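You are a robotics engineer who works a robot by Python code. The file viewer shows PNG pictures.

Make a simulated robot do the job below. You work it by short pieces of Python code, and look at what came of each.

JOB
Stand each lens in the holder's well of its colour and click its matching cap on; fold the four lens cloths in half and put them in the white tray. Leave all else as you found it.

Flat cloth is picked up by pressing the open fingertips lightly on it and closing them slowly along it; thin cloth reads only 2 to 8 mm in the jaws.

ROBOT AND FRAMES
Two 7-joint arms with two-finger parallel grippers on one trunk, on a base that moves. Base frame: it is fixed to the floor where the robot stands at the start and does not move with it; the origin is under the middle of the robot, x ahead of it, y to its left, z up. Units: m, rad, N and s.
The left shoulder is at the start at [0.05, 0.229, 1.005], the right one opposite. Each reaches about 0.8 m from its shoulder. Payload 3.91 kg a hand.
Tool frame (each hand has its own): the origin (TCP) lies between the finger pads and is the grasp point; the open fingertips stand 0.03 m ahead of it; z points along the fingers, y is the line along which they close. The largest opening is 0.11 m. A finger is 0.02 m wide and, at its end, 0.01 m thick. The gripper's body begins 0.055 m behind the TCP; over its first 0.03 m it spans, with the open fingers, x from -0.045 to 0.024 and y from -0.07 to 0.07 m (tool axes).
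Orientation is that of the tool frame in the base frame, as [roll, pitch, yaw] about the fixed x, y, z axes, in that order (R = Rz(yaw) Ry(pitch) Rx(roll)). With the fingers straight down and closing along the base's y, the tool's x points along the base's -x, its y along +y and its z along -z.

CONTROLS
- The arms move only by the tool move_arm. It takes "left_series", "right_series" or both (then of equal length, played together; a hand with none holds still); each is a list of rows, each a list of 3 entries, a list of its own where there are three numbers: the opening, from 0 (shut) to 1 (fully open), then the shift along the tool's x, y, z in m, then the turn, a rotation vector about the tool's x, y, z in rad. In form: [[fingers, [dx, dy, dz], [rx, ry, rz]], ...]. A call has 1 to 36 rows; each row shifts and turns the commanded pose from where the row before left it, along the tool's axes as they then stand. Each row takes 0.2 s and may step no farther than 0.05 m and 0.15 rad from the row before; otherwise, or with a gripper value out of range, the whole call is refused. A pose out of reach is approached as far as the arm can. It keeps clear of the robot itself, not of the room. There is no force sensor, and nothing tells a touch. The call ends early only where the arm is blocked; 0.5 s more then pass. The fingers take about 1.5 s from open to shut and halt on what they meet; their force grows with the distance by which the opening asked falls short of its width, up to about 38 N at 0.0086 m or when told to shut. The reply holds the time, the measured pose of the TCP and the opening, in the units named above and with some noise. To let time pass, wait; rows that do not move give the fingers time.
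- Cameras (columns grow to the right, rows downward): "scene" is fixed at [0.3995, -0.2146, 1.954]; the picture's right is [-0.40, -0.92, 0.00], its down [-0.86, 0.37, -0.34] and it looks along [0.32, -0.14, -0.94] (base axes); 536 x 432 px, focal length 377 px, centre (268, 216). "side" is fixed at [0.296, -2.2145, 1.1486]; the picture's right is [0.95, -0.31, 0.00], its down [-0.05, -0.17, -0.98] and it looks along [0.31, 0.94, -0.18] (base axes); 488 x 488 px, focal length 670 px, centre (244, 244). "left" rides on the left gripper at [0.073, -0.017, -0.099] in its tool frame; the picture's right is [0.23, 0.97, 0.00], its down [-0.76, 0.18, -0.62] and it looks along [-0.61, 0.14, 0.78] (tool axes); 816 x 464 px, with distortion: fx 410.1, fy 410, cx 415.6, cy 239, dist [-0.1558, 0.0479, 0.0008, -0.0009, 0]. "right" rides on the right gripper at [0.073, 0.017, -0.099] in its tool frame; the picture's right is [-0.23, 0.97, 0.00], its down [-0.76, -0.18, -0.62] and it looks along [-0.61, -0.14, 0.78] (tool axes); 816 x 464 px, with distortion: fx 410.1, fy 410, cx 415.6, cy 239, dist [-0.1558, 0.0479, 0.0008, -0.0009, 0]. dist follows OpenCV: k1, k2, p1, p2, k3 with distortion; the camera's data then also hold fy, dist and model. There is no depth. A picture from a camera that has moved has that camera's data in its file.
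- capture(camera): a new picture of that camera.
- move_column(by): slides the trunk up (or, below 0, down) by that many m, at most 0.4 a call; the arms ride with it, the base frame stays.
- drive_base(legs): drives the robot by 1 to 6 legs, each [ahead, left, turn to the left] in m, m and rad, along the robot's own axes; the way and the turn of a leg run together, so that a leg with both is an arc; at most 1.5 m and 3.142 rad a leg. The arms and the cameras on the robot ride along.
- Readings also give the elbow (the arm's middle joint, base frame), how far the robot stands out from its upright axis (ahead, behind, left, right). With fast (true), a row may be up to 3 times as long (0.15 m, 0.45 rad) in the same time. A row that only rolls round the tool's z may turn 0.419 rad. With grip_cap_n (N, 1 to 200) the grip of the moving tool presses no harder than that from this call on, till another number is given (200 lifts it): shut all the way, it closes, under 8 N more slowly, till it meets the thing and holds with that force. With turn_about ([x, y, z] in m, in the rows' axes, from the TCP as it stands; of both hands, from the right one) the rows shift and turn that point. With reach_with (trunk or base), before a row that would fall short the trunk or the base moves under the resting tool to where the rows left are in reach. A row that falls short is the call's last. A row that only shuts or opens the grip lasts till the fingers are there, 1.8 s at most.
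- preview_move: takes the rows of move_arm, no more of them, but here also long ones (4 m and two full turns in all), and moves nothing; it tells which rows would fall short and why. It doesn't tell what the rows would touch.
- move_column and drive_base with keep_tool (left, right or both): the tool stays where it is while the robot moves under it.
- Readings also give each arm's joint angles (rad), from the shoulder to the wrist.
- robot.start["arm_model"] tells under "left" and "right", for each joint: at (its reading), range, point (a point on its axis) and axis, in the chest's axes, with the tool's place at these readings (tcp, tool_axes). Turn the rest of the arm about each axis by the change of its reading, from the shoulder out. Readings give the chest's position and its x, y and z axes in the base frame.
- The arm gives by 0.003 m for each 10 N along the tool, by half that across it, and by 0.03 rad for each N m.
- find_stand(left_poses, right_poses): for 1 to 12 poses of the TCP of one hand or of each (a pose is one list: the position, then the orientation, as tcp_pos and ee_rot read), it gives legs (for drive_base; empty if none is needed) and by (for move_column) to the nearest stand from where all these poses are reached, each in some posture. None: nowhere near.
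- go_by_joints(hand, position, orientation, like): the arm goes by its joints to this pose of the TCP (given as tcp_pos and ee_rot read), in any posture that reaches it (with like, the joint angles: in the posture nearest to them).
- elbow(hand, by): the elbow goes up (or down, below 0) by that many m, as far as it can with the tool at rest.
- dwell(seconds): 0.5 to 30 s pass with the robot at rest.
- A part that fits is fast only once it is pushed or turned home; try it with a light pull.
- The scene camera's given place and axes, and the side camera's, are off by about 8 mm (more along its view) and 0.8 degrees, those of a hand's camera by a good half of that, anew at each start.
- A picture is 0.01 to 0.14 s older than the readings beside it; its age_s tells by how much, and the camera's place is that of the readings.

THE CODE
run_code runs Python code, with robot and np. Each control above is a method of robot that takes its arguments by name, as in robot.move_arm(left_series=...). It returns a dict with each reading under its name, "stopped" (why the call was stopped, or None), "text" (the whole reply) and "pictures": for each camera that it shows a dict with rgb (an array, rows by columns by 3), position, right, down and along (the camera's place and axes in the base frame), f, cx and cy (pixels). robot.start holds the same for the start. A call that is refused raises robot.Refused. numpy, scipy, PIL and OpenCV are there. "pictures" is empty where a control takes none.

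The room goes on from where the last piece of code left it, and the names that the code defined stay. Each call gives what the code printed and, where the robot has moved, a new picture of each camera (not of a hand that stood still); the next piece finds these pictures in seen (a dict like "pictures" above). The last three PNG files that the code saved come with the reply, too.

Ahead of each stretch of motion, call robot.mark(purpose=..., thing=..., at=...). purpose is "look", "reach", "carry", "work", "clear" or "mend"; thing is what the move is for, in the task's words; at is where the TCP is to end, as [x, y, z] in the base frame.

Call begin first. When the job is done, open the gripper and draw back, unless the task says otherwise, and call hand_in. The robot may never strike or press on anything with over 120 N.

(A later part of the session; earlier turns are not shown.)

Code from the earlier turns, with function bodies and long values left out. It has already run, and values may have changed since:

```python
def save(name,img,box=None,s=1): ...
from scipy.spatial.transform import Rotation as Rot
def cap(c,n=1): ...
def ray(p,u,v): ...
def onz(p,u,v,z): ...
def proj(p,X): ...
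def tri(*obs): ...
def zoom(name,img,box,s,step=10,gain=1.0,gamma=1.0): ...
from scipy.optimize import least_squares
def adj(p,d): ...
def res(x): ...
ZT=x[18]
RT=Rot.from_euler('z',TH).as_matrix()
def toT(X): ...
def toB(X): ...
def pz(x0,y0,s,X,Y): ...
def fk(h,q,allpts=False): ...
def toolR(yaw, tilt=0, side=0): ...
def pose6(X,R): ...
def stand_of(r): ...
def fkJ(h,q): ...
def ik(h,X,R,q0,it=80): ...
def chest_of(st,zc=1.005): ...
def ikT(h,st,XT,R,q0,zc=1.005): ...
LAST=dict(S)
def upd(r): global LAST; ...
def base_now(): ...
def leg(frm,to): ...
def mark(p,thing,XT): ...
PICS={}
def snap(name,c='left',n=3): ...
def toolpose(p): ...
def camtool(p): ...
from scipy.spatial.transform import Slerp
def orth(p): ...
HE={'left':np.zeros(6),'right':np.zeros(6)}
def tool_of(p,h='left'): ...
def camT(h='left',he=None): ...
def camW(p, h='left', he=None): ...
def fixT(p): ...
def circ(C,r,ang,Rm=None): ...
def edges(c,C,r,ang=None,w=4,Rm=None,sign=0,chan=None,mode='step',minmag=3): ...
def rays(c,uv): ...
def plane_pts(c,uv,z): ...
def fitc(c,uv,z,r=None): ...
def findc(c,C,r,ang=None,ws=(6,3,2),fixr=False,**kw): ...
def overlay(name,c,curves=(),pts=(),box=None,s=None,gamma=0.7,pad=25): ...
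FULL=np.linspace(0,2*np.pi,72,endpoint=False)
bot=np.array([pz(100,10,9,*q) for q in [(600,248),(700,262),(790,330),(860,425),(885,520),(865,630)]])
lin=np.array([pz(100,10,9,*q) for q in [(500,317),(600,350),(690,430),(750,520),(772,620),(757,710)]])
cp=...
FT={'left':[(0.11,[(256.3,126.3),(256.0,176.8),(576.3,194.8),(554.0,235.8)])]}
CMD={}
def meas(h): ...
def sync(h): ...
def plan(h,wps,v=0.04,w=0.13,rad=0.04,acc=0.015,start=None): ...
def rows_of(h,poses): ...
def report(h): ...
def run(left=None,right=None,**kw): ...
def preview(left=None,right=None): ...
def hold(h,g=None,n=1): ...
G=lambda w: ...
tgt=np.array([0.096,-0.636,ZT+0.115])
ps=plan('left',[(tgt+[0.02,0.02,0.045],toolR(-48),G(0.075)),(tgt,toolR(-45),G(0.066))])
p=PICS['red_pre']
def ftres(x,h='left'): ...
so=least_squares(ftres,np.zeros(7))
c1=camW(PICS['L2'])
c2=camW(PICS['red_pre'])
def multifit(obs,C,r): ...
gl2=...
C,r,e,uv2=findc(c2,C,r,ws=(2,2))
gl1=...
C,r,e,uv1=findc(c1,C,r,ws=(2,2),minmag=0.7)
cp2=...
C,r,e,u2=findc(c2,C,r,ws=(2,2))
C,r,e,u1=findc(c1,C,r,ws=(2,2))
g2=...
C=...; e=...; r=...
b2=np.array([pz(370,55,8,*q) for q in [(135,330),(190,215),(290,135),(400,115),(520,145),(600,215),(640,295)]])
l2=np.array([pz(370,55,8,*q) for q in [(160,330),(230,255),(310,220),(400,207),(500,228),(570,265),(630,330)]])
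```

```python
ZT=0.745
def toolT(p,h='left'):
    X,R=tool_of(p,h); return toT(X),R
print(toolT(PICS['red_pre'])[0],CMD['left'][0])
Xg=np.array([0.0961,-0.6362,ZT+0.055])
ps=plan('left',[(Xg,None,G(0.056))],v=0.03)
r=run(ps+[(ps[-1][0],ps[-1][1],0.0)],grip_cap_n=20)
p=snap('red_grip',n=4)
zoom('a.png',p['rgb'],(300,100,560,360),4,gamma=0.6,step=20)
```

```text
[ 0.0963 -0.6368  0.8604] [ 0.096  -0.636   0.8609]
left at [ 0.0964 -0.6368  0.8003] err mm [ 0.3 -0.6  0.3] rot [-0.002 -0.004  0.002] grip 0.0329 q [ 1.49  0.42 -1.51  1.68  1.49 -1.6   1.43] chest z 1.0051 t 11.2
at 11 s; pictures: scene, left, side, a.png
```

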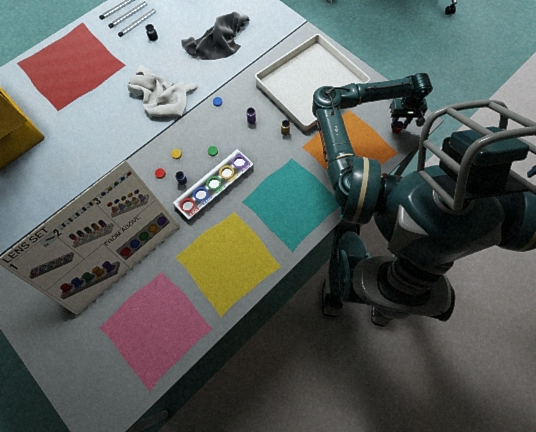

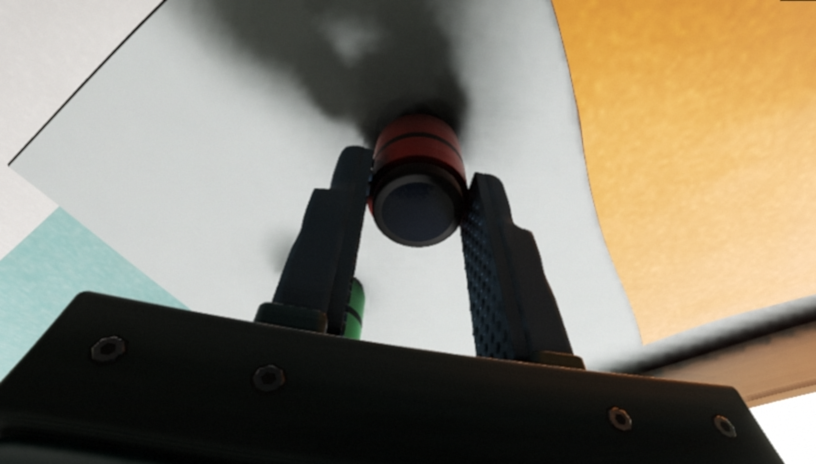

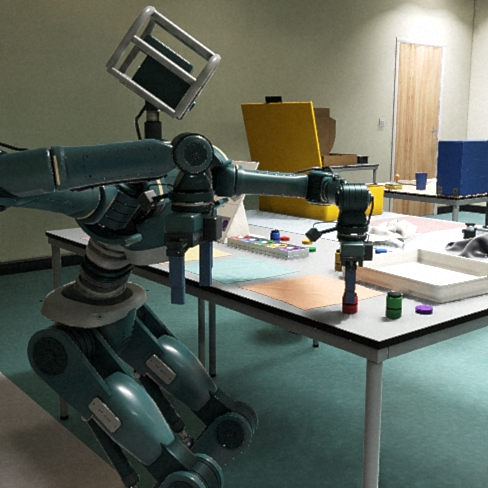

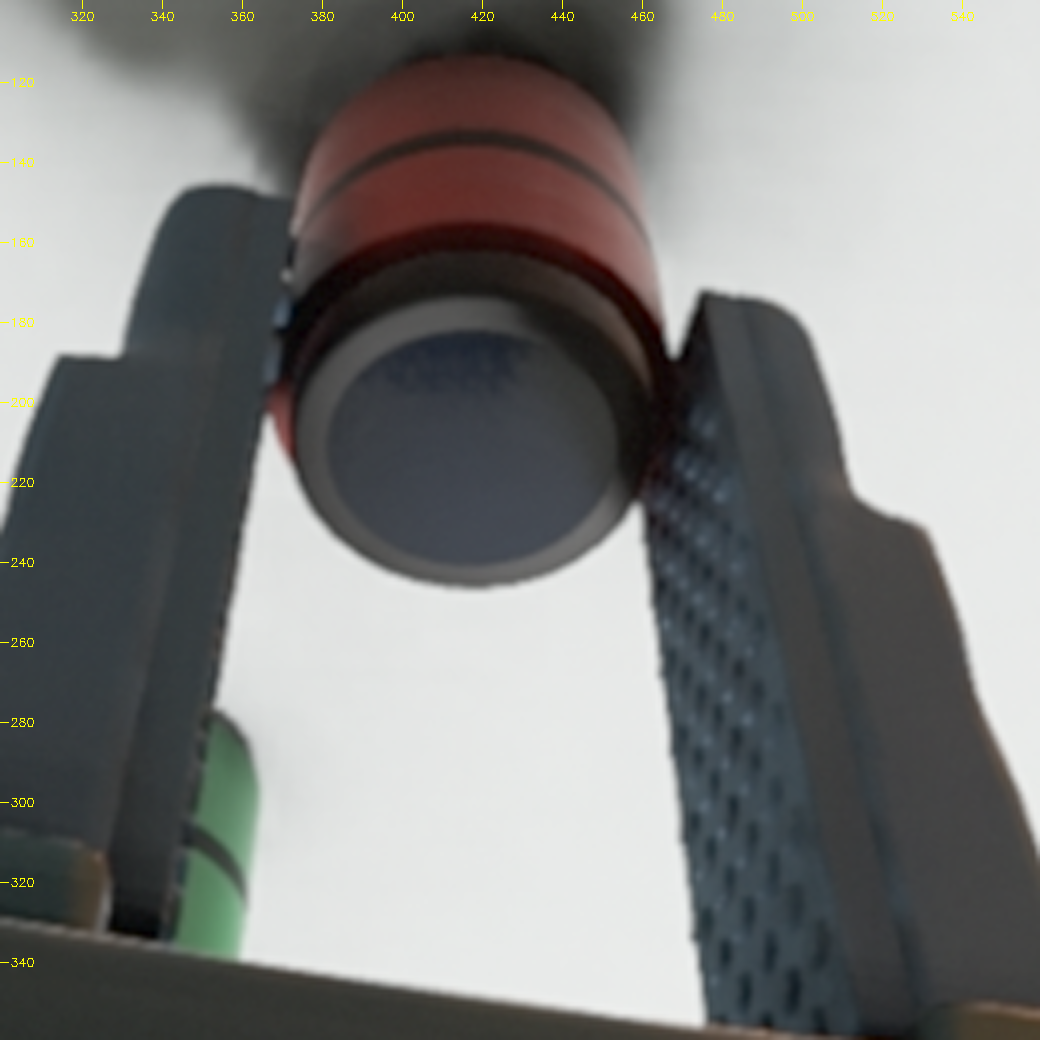

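```python
FT['left'].append((0.0329,[pz(300,100,4,296,200),(np.nan,np.nan),pz(300,100,4,704,291),(np.nan,np.nan)]))
so=least_squares(ftres,np.zeros(7)); print(so.x,so.fun[7:].round(1))
HE['left']=so.x[:6].copy()
c1=camW(PICS['L2']); c2=camW(PICS['red_pre']); c3=camW(PICS['red_grip'])
g3=np.array([pz(300,100,4,*q) for q in [(329,440),(375,360),(475,330),(575,362),(618,445),(570,535),(475,567),(370,530)]])
C,r,e=fitc(c3,g3,0.787); C,r,e,uv3=findc(c3,C,r,ws=(2,2),minmag=0.7); print('glass3',C,r,e)
print(fitc(c2,uv2,0.787),fitc(c1,uv1,0.787))
print('23',multifit([(c2,uv2),(c3,uv3)],C,r),'123',multifit([(c1,uv1),(c2,uv2),(c3,uv3)],C,r))
b3=np.array([pz(300,100,4,*q) for q in [(305,190),(340,120),(400,72),(470,54),(550,72),(610,125),(637,185)]])
l3=np.array([pz(300,100,4,*q) for q in [(310,215),(350,176),(410,146),(470,137),(540,150),(600,187),(640,230)]])
print('bot',multifit([(c1,bot),(c2,b2),(c3,b3)],[0.096,-0.636,0.745],0.017))
print('line',multifit([(c1,lin),(c2,l2),(c3,l3)],[0.096,-0.636,0.765],0.017))
print(toolT(PICS['red_grip'])[0])
print('orange corner',tri((c1,419,189),(c2,*pz(490,170,7,850,775)),(c3,641.5,344)),'table corner',tri((c2,91.5,115.5),(c3,8,165)))
```

```text
[-0.0007 -0.0007  0.0057  0.0024 -0.0053 -0.0034  0.0014] [ 0.9 -0.2  0.6  2.4 -0.3 -0.6 -1.8  1.4 -0.4 -0.9  0.   0.   1.3 -0.6 -0.2  1.3 -1.2 -0.7  0.   0.   0.8 -1.9  0.   0. ]
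glass3 [ 0.0963 -0.637   0.787 ] 0.011435046593134284 0.05254485467726805
(array([ 0.0968, -0.6369,  0.787 ]), np.float64(0.011334748101528135), 0.027606364377099138) (array([ 0.0975, -0.6367,  0.787 ]), np.float64(0.011332707578115603), 0.04134171315898355)
23 (array([ 0.0971, -0.6374,  0.7859,  0.0115]), 0.13120785979104863) 123 (array([ 0.0971, -0.6375,  0.7858,  0.0115]), 0.12344873940287743)
bot (array([ 0.0971, -0.6372,  0.745 ,  0.017 ]), 0.18177355606620488)
line (array([ 0.0972, -0.6376,  0.7645,  0.0176]), 0.09651790014289507)
[ 0.0964 -0.6368  0.8001]
orange corner (array([ 0.2838, -0.5835,  0.7427]), [0.0007, 0.0007, 0.0004]) table corner (array([ 0.0002, -0.7994,  0.7429]), [0.0001, 0.0001])
at 11 s; pictures: none, as the robot has not moved
```

```python
ZT=0.743
X0=CMD['left'][0]
ps=plan('left',[(X0+[0,0,0.075],toolR(-42),None),([0.29,-0.42,0.905],toolR(10),None),([0.385,-0.2,0.905],toolR(55),None),([0.398,-0.03,0.89],toolR(82),None)],v=0.048,w=0.14,rad=0.08)
preview(ps)
mark('carry','red lens',[0.398,0.119,0.807])
r=run(ps)
p=snap('hol1',n=4)
zoom('a.png',p['rgb'],(250,0,620,380),3,gamma=0.8,step=20)
```

```text
20 rows; every row is in reach
left at [ 0.3979 -0.0298  0.8898] err mm [-0.1  0.2 -0.2] rot [ 0.007 -0.002 -0.001] grip 0.0329 q [ 1.44  2.22 -1.31  1.68  1.66 -1.72  1.87] chest z 1.0058 t 15.7
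at 16 s; pictures: scene, left, side, a.png
```

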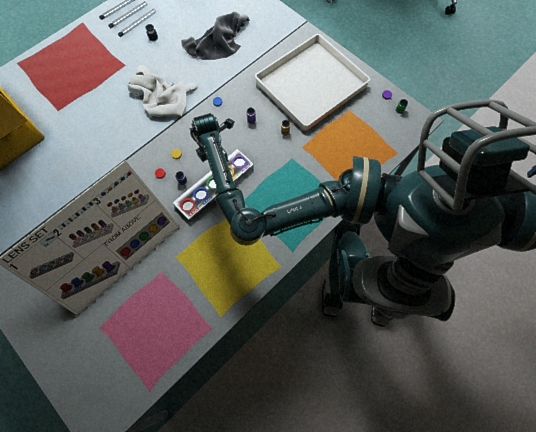

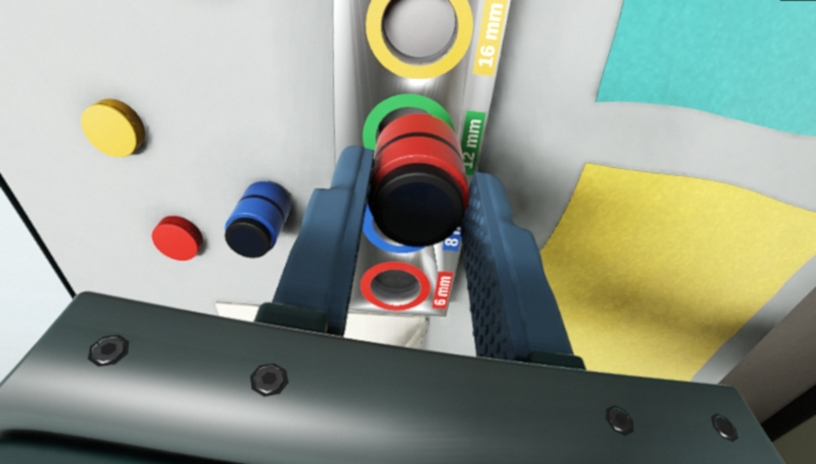

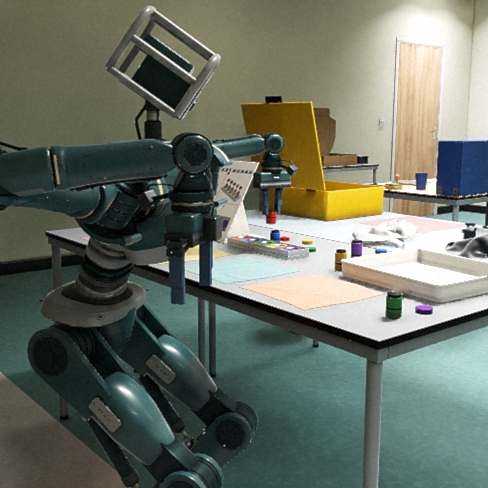

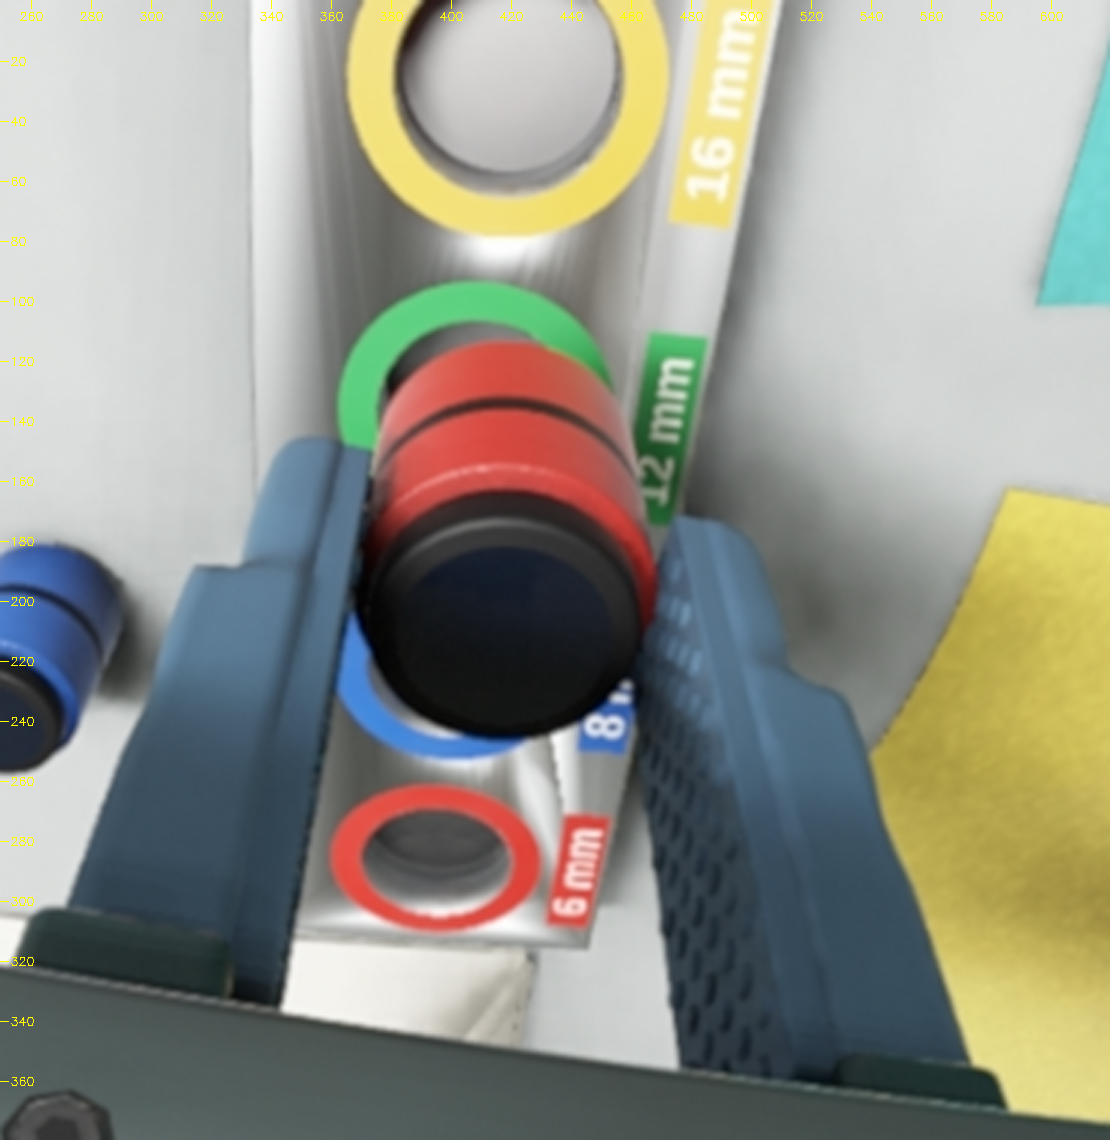

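```python
c=camW(PICS['hol1']); ZH=ZT+0.026
Z=lambda L:np.array([pz(250,0,3,*q) for q in L])
E={}
for nm,L in dict(yo=[(347,75),(400,195),(505,236),(615,195),(668,85),(362,10),(655,10)],yi=[(393,70),(430,165),(505,197),(585,165),(623,80),(410,15),(610,15)],
   ro=[(331,857),(365,803),(435,783),(510,808),(541,862),(510,912),(437,931),(362,908)],ri=[(361,857),(385,822),(435,808),(490,825),(512,862),(490,900),(437,912),(385,897)]).items():
    C,r,e=fitc(c,Z(L),ZH); C,r,e,uv=findc(c,C,r,ws=(3,2)); E[nm]=(C,r,uv); print(nm,C,r,e,len(uv))
print('green',fitc(c,Z([(339,400),(365,335),(420,293),(475,281),(540,298),(590,340),(610,380),(342,435)]),ZH))
overlay('a.png',c,[circ(C,r,FULL) for C,r,uv in E.values()],[uv for C,r,uv in E.values()])
print('corner',plane_pts(c,Z([(588,948)]),ZH))
print('floor yellow',[fitc(c,Z([(410,100),(445,150),(505,172),(570,152),(608,105),(617,70)]),ZH-d) for d in(0.018,0.02)])
for nm,uv0,z in[('Cyel',(108,128),0.011),('Cred',(174,238),0.011),('Lblue',(247,238),0.048)]:
    C=plane_pts(c,[uv0],ZT+z)[0]; print(nm,C)
```

```text
yo [ 0.4008 -0.0644  0.769 ] 0.026045320437422883 0.046406970551440135 47
yi [ 0.4006 -0.0647  0.769 ] 0.018583607729113057 0.18930611620889687 51
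ro [0.4016 0.1146 0.769 ] 0.02566129687799667 0.1365964982441535 72
ri [0.4009 0.1161 0.769 ] 0.01889370066121654 0.11991409844318811 72
green (array([ 0.401 , -0.0045,  0.769 ]), np.float64(0.025785425126914056), 0.04916355624567416)
corner [[0.3593 0.1436 0.769 ]]
floor yellow [(array([ 0.4003, -0.0641,  0.751 ]), np.float64(0.018676530059225562), 0.07363263397548551), (array([ 0.4003, -0.0637,  0.749 ]), np.float64(0.018837945886697637), 0.07419669880240516)]
Cyel [0.592  0.0077 0.754 ]
Cred [0.5709 0.0962 0.754 ]
Lblue [0.4951 0.0591 0.791 ]
at 16 s; pictures: a.png
```

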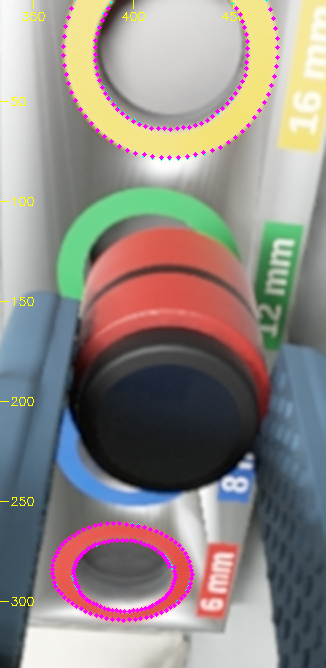

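```python
ps=plan('left',[([0.4013,0.1148,0.858],toolR(90),None)],v=0.04)
preview(ps); r=run(ps)
p=snap('red_well',n=4); c=camW(p); print(toolT(p)[0])
ang=np.radians(np.arange(170,371,5))
Co,ro,e,uo=findc(c,[0.4013,0.1148,ZH],0.026,ang=ang,ws=(6,3,2)); print(Co,ro,e,len(uo))
overlay('a.png',c,[circ(Co,ro,FULL),circ(Co,0.0186,FULL)],[uo],pad=60)
```

```text
6 rows; every row is in reach
left at [0.4017 0.1149 0.8576] err mm [ 0.4  0.1 -0.4] rot [-0.001 -0.004  0.   ] grip 0.0329 q [ 1.48  2.28 -1.44  1.28  1.61 -1.64  1.54] chest z 1.0062 t 17.2
[0.4016 0.1149 0.8576]
[0.4022 0.1146 0.769 ] 0.025894065417914006 0.040833154189599125 41
at 17 s; pictures: scene, left, side, a.png
```

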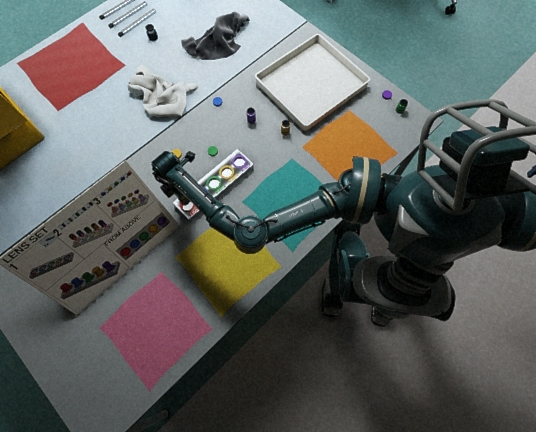

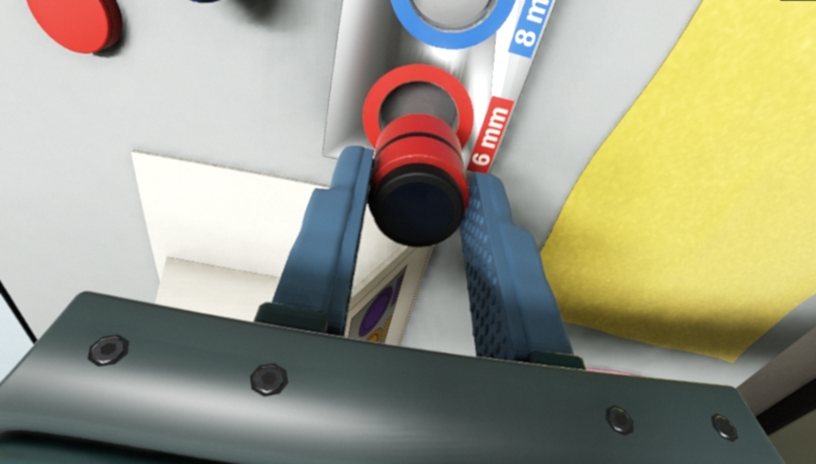

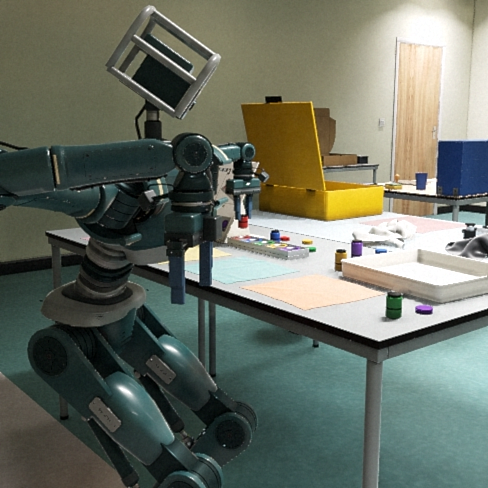

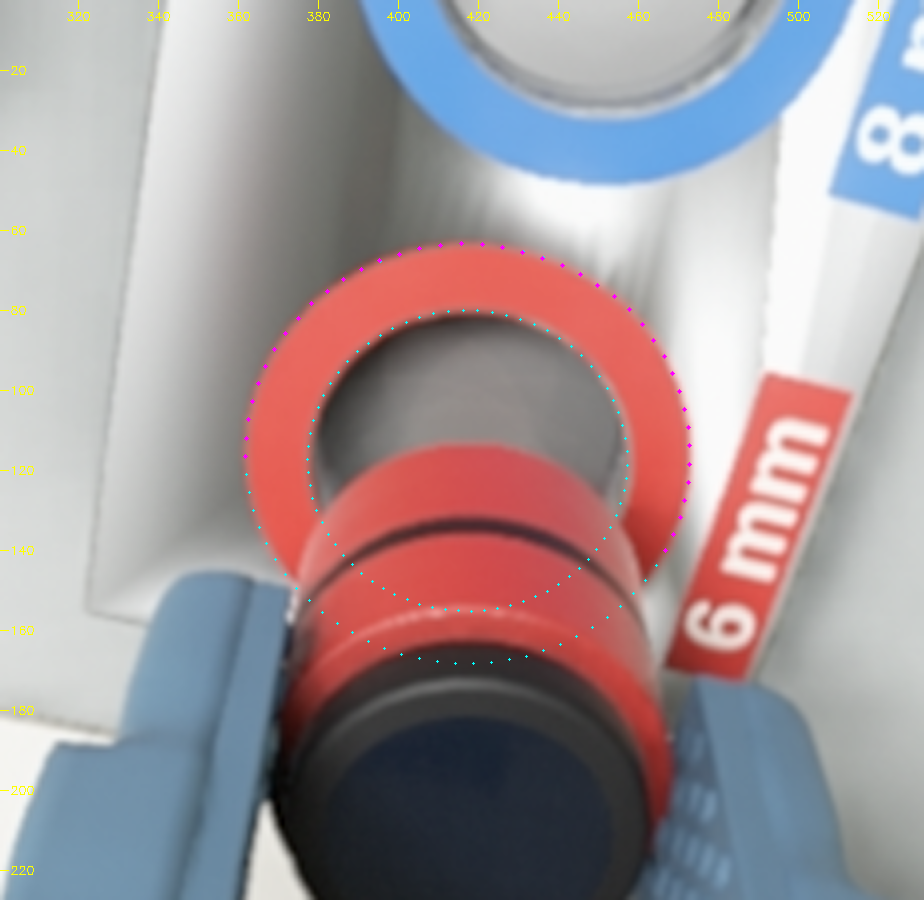

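```python
ps=plan('left',[([0.4020,0.1146,ZH+0.057+0.003],None,None)],v=0.02,acc=0.008)
r=run(ps)
p=snap('red_mouth',n=4); c=camW(p); print(toolT(p)[0])
ang=np.radians(np.arange(205,336,4))
Co,ro,e,uo=findc(c,[0.4022,0.1146,ZH],0.0259,ang=ang,ws=(3,2),fixr=True); print(Co,ro,e,len(uo))
overlay('a.png',c,[circ(Co,ro,FULL),circ(Co,0.0186,FULL)],[uo],pad=40)
```

```text
left at [0.4022 0.1145 0.8291] err mm [ 0.2 -0.1  0.1] rot [ 0.    -0.004  0.   ] grip 0.0329 q [ 1.52  2.28 -1.53  1.29  1.6  -1.58  1.54] chest z 1.0062 t 18.3
[0.4021 0.1147 0.8288]
[0.4025 0.1147 0.769 ] 0.0259 0.03593829976365412 33
at 18 s; pictures: scene, left, side, a.png
```

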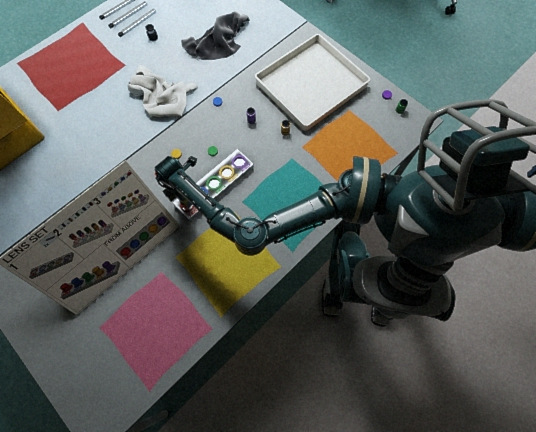

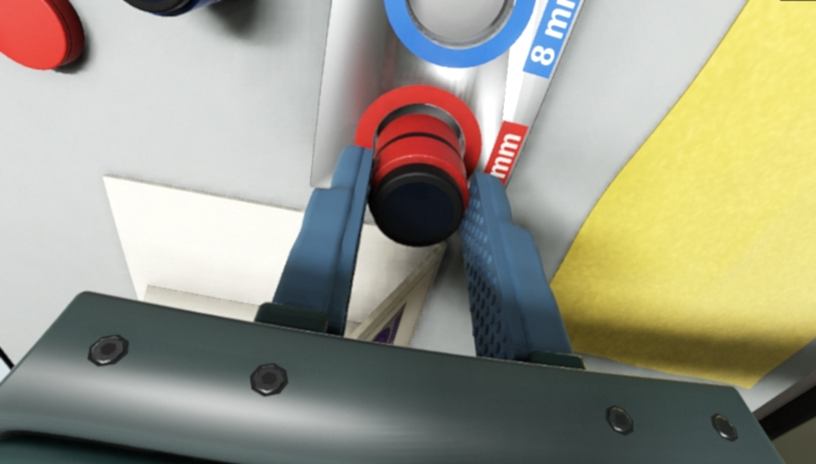

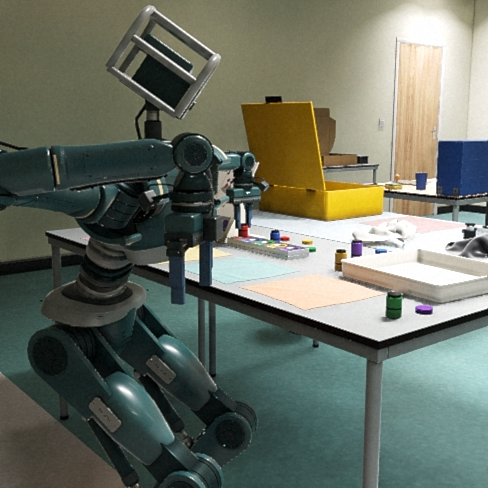

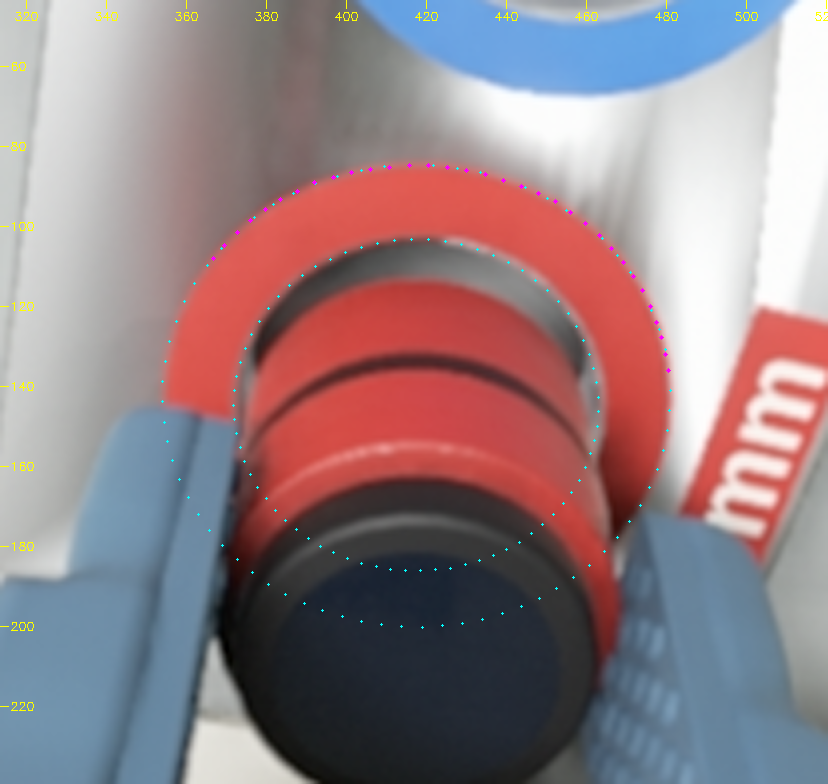

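```python
ps=plan('left',[([0.4023,0.1146,ZH+0.057-0.021],None,None)],v=0.008,acc=0.008)
r=run(ps)
p=snap('red_in',n=4); c=camW(p); print(toolT(p)[0])
Co,ro,e,uo=findc(c,[0.4022,0.1146,ZH],0.0259,ang=ang,ws=(3,2),fixr=True); print(Co,ro,e,len(uo))
overlay('a.png',c,[circ(Co,ro,FULL)],[uo],pad=40)
```

```text
left at [0.4022 0.1148 0.81  ] err mm [-0.1  0.2  5. ] rot [ 0.    -0.008  0.   ] grip 0.0329 q [ 1.55  2.28 -1.6   1.29  1.59 -1.53  1.54] chest z 1.0063 t 19.4
[0.4021 0.1147 0.8099]
[0.4024 0.1148 0.769 ] 0.0259 0.04253079967119627 33
at 19 s; pictures: scene, left, side, a.png
```

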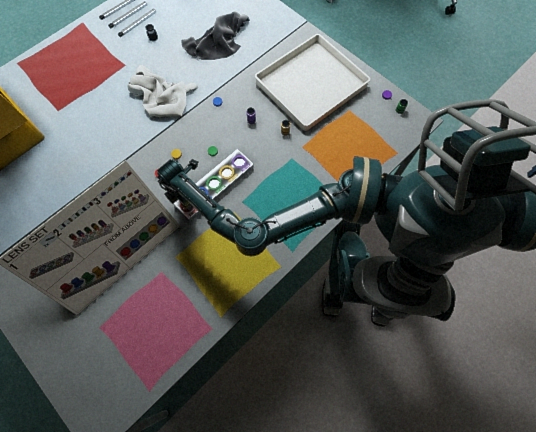

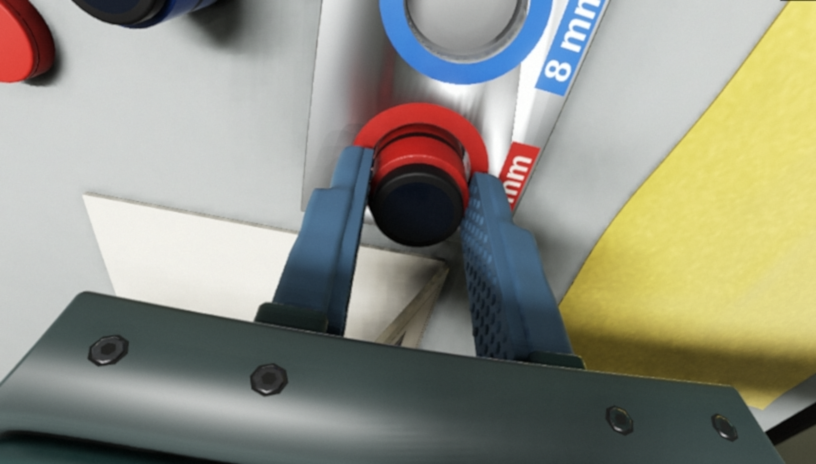

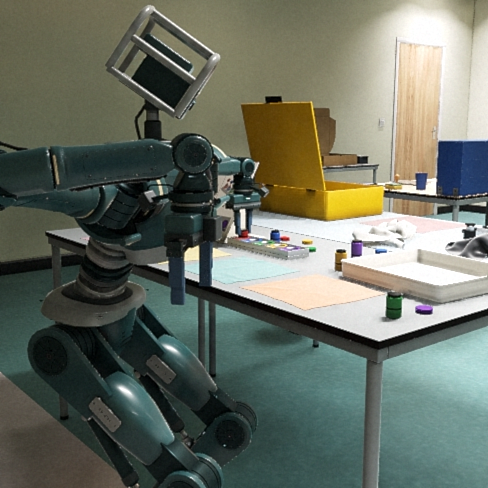

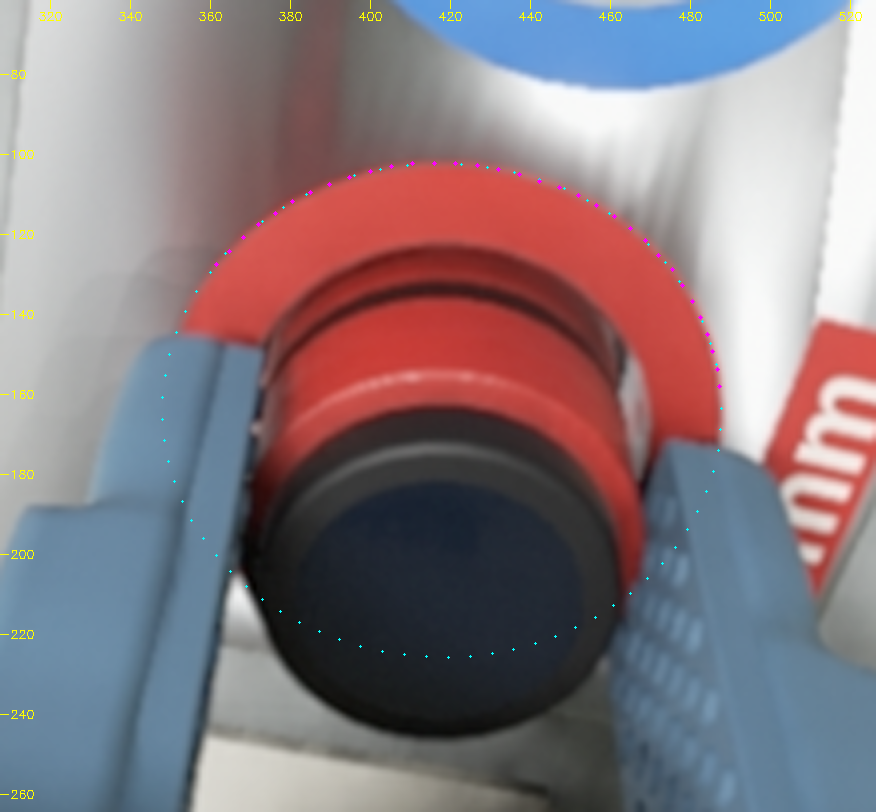

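```python
WELL={'red':np.array([0.4023,0.1147])}
c2=camW(PICS['red_pre']); C,r_,e=fitc(c2,g2,0.795); C,r_,e,ug=findc(c2,C,r_,ws=(2,2))
for z in(0.793,0.794,0.795,0.796): print(fitc(c2,ug,z))
X,R,g=CMD['left']; X1=X.copy(); X1[2]=0.8097
mark('clear','red lens',X1+[0,0,0.06])
run([(X1,R,0.0),(X1,R,G(0.052))])
tgt=np.array([0.1435,-0.7178,0.862])
ps=plan('left',[(X1+[0,0,0.085],None,G(0.056)),([0.385,-0.2,0.905],toolR(55),G(0.06)),([0.29,-0.48,0.905],toolR(0),None),(tgt+[0.015,0.025,0.035],toolR(-42),None),(tgt,toolR(-45),G(0.062))],v=0.048,w=0.14,rad=0.06)
preview(ps)
mark('reach','green lens',[0.1435,-0.7178,0.798])
r=run(ps)
p=snap('green_pre',n=4); c=camW(p); print(toolT(p)[0])
C,r_,e,ug2=findc(c,[0.1435,-0.7178,0.795],0.01135,ws=(4,2,2),minmag=0.7); print(C,r_,e,len(ug2))
overlay('a.png',c,[circ(C,r_,FULL)],[ug2],pad=50)
print(multifit([(c2,ug),(c,ug2)],C,r_))
```

```text
(array([ 0.1452, -0.7194,  0.793 ]), np.float64(0.011545549712884701), 0.018619528062474924)
(array([ 0.1445, -0.7186,  0.794 ]), np.float64(0.01147362087378169), 0.018511423276542857)
(array([ 0.1438, -0.7179,  0.795 ]), np.float64(0.011401692150341524), 0.0184031997708875)
(array([ 0.1431, -0.7171,  0.796 ]), np.float64(0.011329763542586115), 0.01829485750179556)
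left at [0.4027 0.1147 0.8095] err mm [ 0.4  0.1 -0.2] rot [-0.005 -0.002  0.   ] grip 0.0518 q [ 1.55  2.27 -1.6   1.28  1.6  -1.54  1.54] chest z 1.0061 t 20.3
24 rows; every row is in reach
left at [ 0.1435 -0.7177  0.8621] err mm [-0.   0.1  0.1] rot [ 0.     0.003 -0.001] grip 0.0618 q [ 1.56  0.22 -1.39  1.18  1.5  -1.73  1.12] chest z 1.0036 t 25.7
[ 0.1435 -0.7179  0.8619]
[ 0.1432 -0.7179  0.795 ] 0.011364068428452735 0.015570353031410869 72
(array([ 0.1431, -0.7178,  0.7954,  0.0113]), 0.04904011909341588)
at 26 s; pictures: scene, left, side, a.png
```

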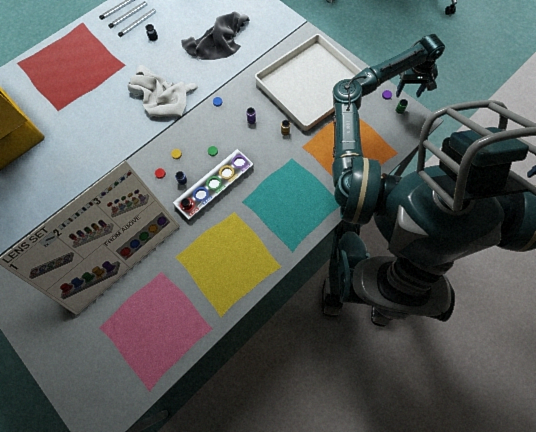

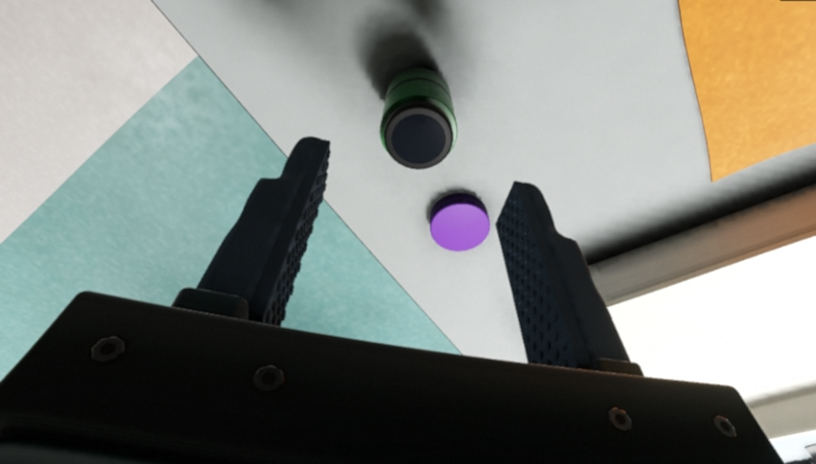

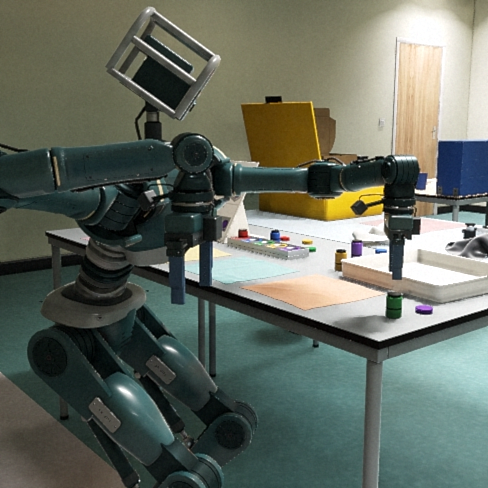

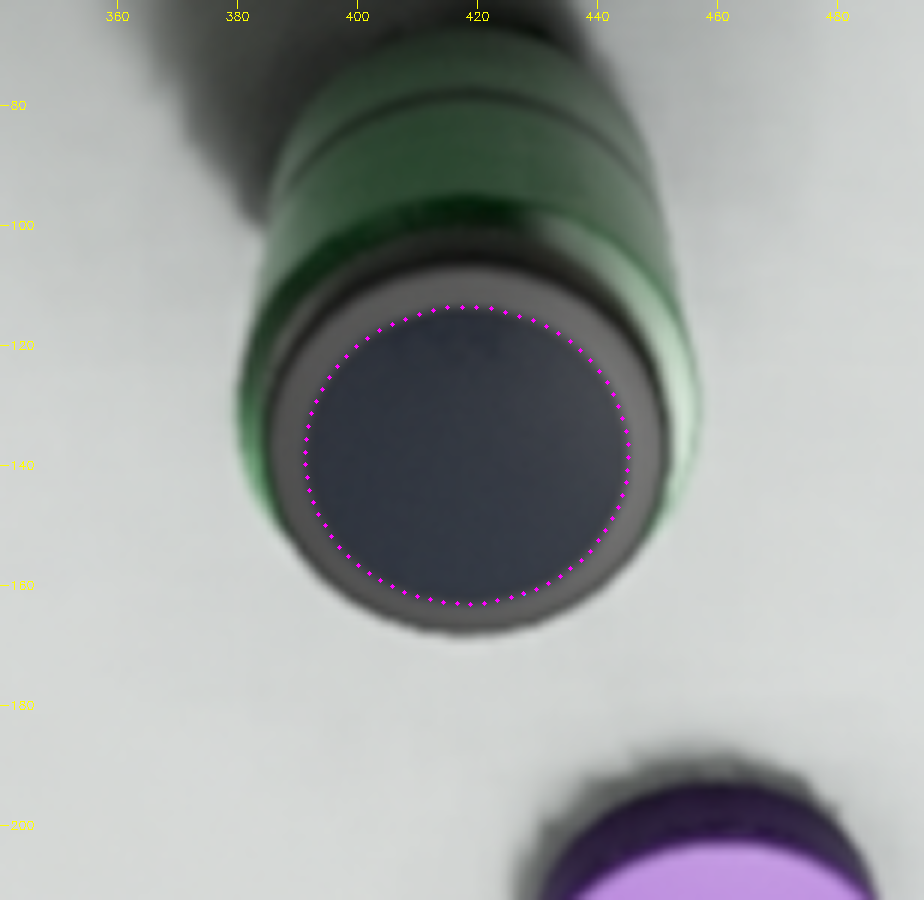

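```python
ZG=0.800
def grip_lens(nm,C):
    ps=plan('left',[([C[0],C[1],ZG],None,G(0.054))],v=0.03)
    run(ps+[(ps[-1][0],ps[-1][1],0.0)],grip_cap_n=20)
    p=snap(nm+'_grip',n=3); c=camW(p); X,R=toolT(p)
    Cg,rg,e,u=findc(c,C,0.01135,ws=(3,2,2),minmag=0.5,fixr=True)
    off=R.T@RT@(np.r_[Cg[:2],ZT]-X); print('in hand: base of lens in tool frame',off,e,len(u),'free radius',fitc(c,u,C[2])[1]); return off
def over_well(nm,off,guess):
    p=snap(nm+'_well',n=3); c=camW(p); X,R=toolT(p)
    yaw=np.degrees(np.arctan2(*(RT.T@R[:,0])[[1,0]]))
    Co,ro,e,uo=findc(c,[*guess,ZH],0.0259,ang=np.radians(yaw+np.arange(-95,96,5)),ws=(5,3,2))
    B=X+RT.T@R@off; print('well',Co,ro,e,len(uo),'lens base',B,'diff mm',((Co-B)*1000).round(2))
    overlay('a.png',c,[circ(Co,ro,FULL),circ(B+[0,0,0.002],0.017,FULL),circ(B+[0,0,0.0205],0.0172,FULL)],[uo],pad=50)
    return Co,B
HL={'red':0.044,'green':0.0522}
off=grip_lens('green',np.array([0.1431,-0.7178,0.7953]))
assert 0.031<LAST['left_grip_width']<0.035
X0=CMD['left'][0]; w=np.array([0.4015,-0.0048])
ps=plan('left',[(X0+[0,0,0.085],toolR(-42),None),([0.29,-0.46,0.905],toolR(5),None),([0.385,-0.2,0.905],toolR(55),None),([w[0],w[1]-0.02,0.89],toolR(86),None),([*w,0.855],toolR(90),None)],v=0.048,w=0.14,rad=0.08)
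preview(ps); mark('carry','green lens',[*w,0.81]); run(ps)
Co,B=over_well('green',off,w)
```

```text
left at [ 0.1435 -0.7175  0.7994] err mm [ 0.4  0.3 -0.6] rot [-0.001  0.001 -0.001] grip 0.0332 q [ 1.47  0.24 -1.45  1.19  1.44 -1.62  1.12] chest z 1.0057 t 28.0
in hand: base of lens in tool frame [ 0.0001 -0.0002  0.0564] 0.06097990850765719 67 free radius 0.011475152750378546
22 rows; every row is in reach
left at [ 0.402  -0.0048  0.8549] err mm [ 0.5 -0.  -0.1] rot [-0.002 -0.002 -0.001] grip 0.033 q [ 1.44  2.24 -1.42  1.63  1.66 -1.6   1.92] chest z 1.0057 t 32.8
well [ 0.4016 -0.005   0.769 ] 0.02591078387372204 0.037062831604837976 39 lens base [ 0.402  -0.0051  0.7983] diff mm [ -0.44   0.12 -29.28]
at 33 s; pictures: scene, left, side, a.png
```

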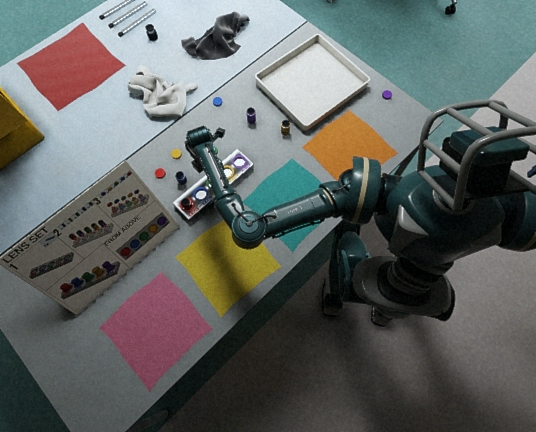

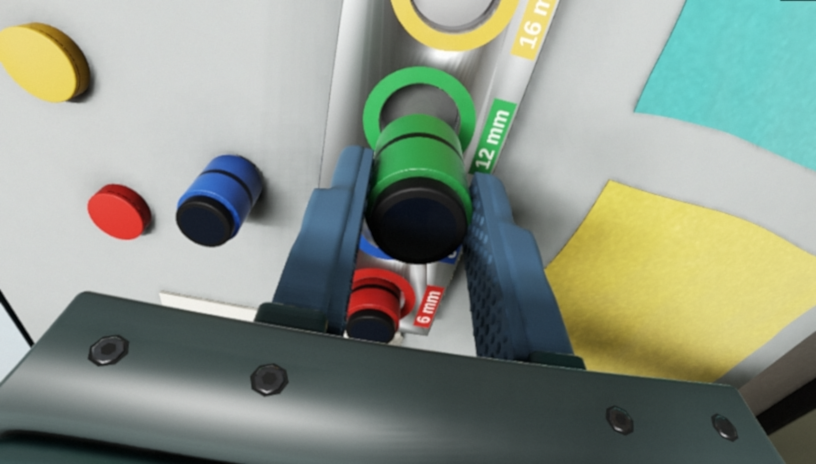

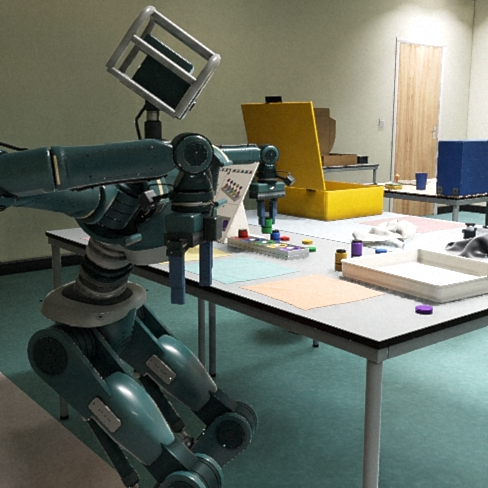

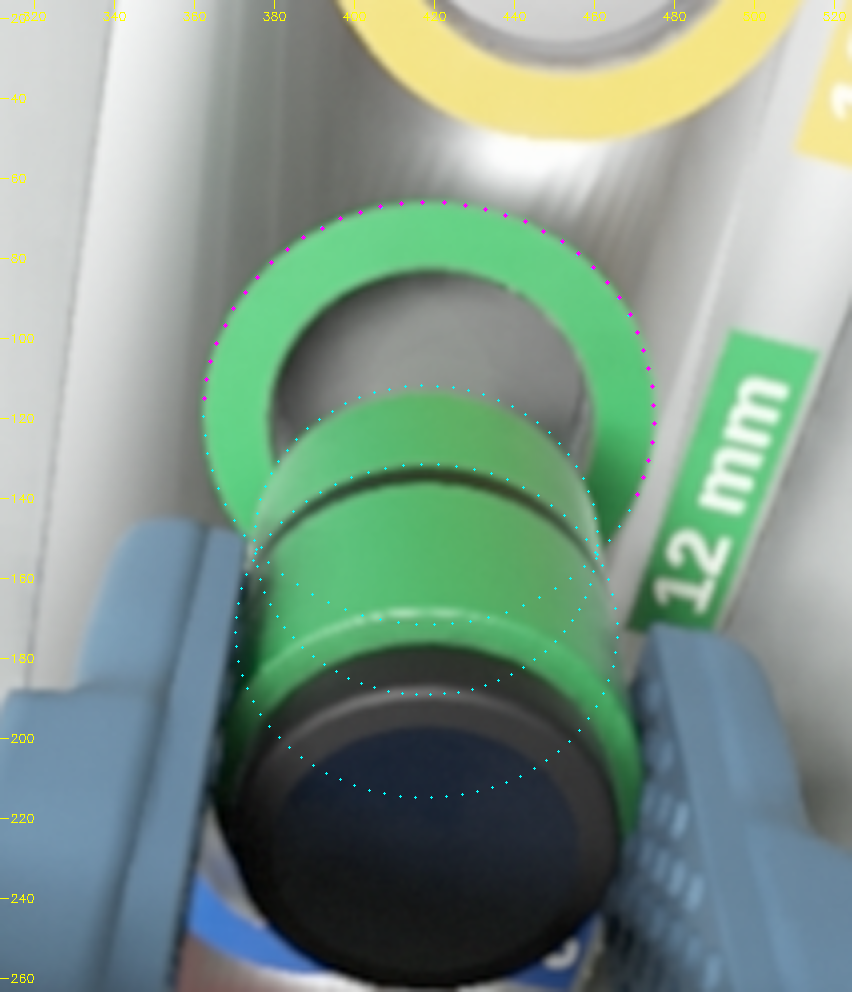

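```python
def seat(nm,Co,B,off):
    X=CMD['left'][0].copy(); X[:2]+=(Co-B)[:2]; zf=ZH-0.016+off[2]
    ps=plan('left',[([*X[:2],zf+0.021],None,None)],v=0.02,acc=0.012)
    ps+=plan('left',[([*X[:2],zf-0.0018],None,None)],v=0.008,acc=0.008,start=ps[-1])
    run(ps); p=snap(nm+'_in',n=2); z=toolT(p)[0][2]; print('depth in well mm',round((ZH+off[2]-z)*1000,1)); WELL[nm]=Co[:2].copy()
    return abs(ZH+off[2]-z-0.016)<0.002
ok=seat('green',Co,B,off); print(ok)
ca=camW(PICS['hol1']); cb=camW(PICS['green_well'])
X,_=tri((ca,247,238),(cb,203,223)); print(X,_)
def both(cs,X,r,**kw):
    ob=[]
    for c in cs:
        C,r1,e,u=findc(c,X,r,**kw); ob.append((c,u)); print('  ',C,round(r1,5),round(e,3),len(u))
    print(multifit(ob,X,r)); return ob
ob=both([ca,cb],X,0.0114,ws=(3,2,2),minmag=0.5)
overlay('a.png',cb,[],[ob[1][1]],pad=40)
X,_=tri((ca,174,238),(cb,116,212)); print('red cap',X,_); ob=both([ca,cb],X,0.0182,ws=(3,2,2))
overlay('b.png',cb,[],[ob[1][1]],pad=30)
```

```text
left at [ 0.4016 -0.0049  0.8093] err mm [ 0.6 -0.2  1.7] rot [-0.002 -0.005 -0.001] grip 0.033 q [ 1.46  2.24 -1.57  1.64  1.64 -1.47  1.93] chest z 1.0058 t 34.5
depth in well mm 16.3
True
[0.4754 0.0229 0.8332] [0.0, 0.0]
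   [0.4749 0.0227 0.8332] 0.01239 0.287 66
   [0.4747 0.022  0.8332] 0.01174 0.207 58
(array([0.4789, 0.0296, 0.8244, 0.0127]), 0.3187341887159467)
red cap [0.5715 0.097  0.7531] [0.0, 0.0]
   [0.5727 0.1015 0.7531] 0.01798 0.128 71
   [0.5732 0.1011 0.7531] 0.01798 0.083 71
(array([0.5695, 0.0971, 0.7576, 0.0176]), 0.15065818821874757)
at 35 s; pictures: scene, left, side, a.png, b.png
```

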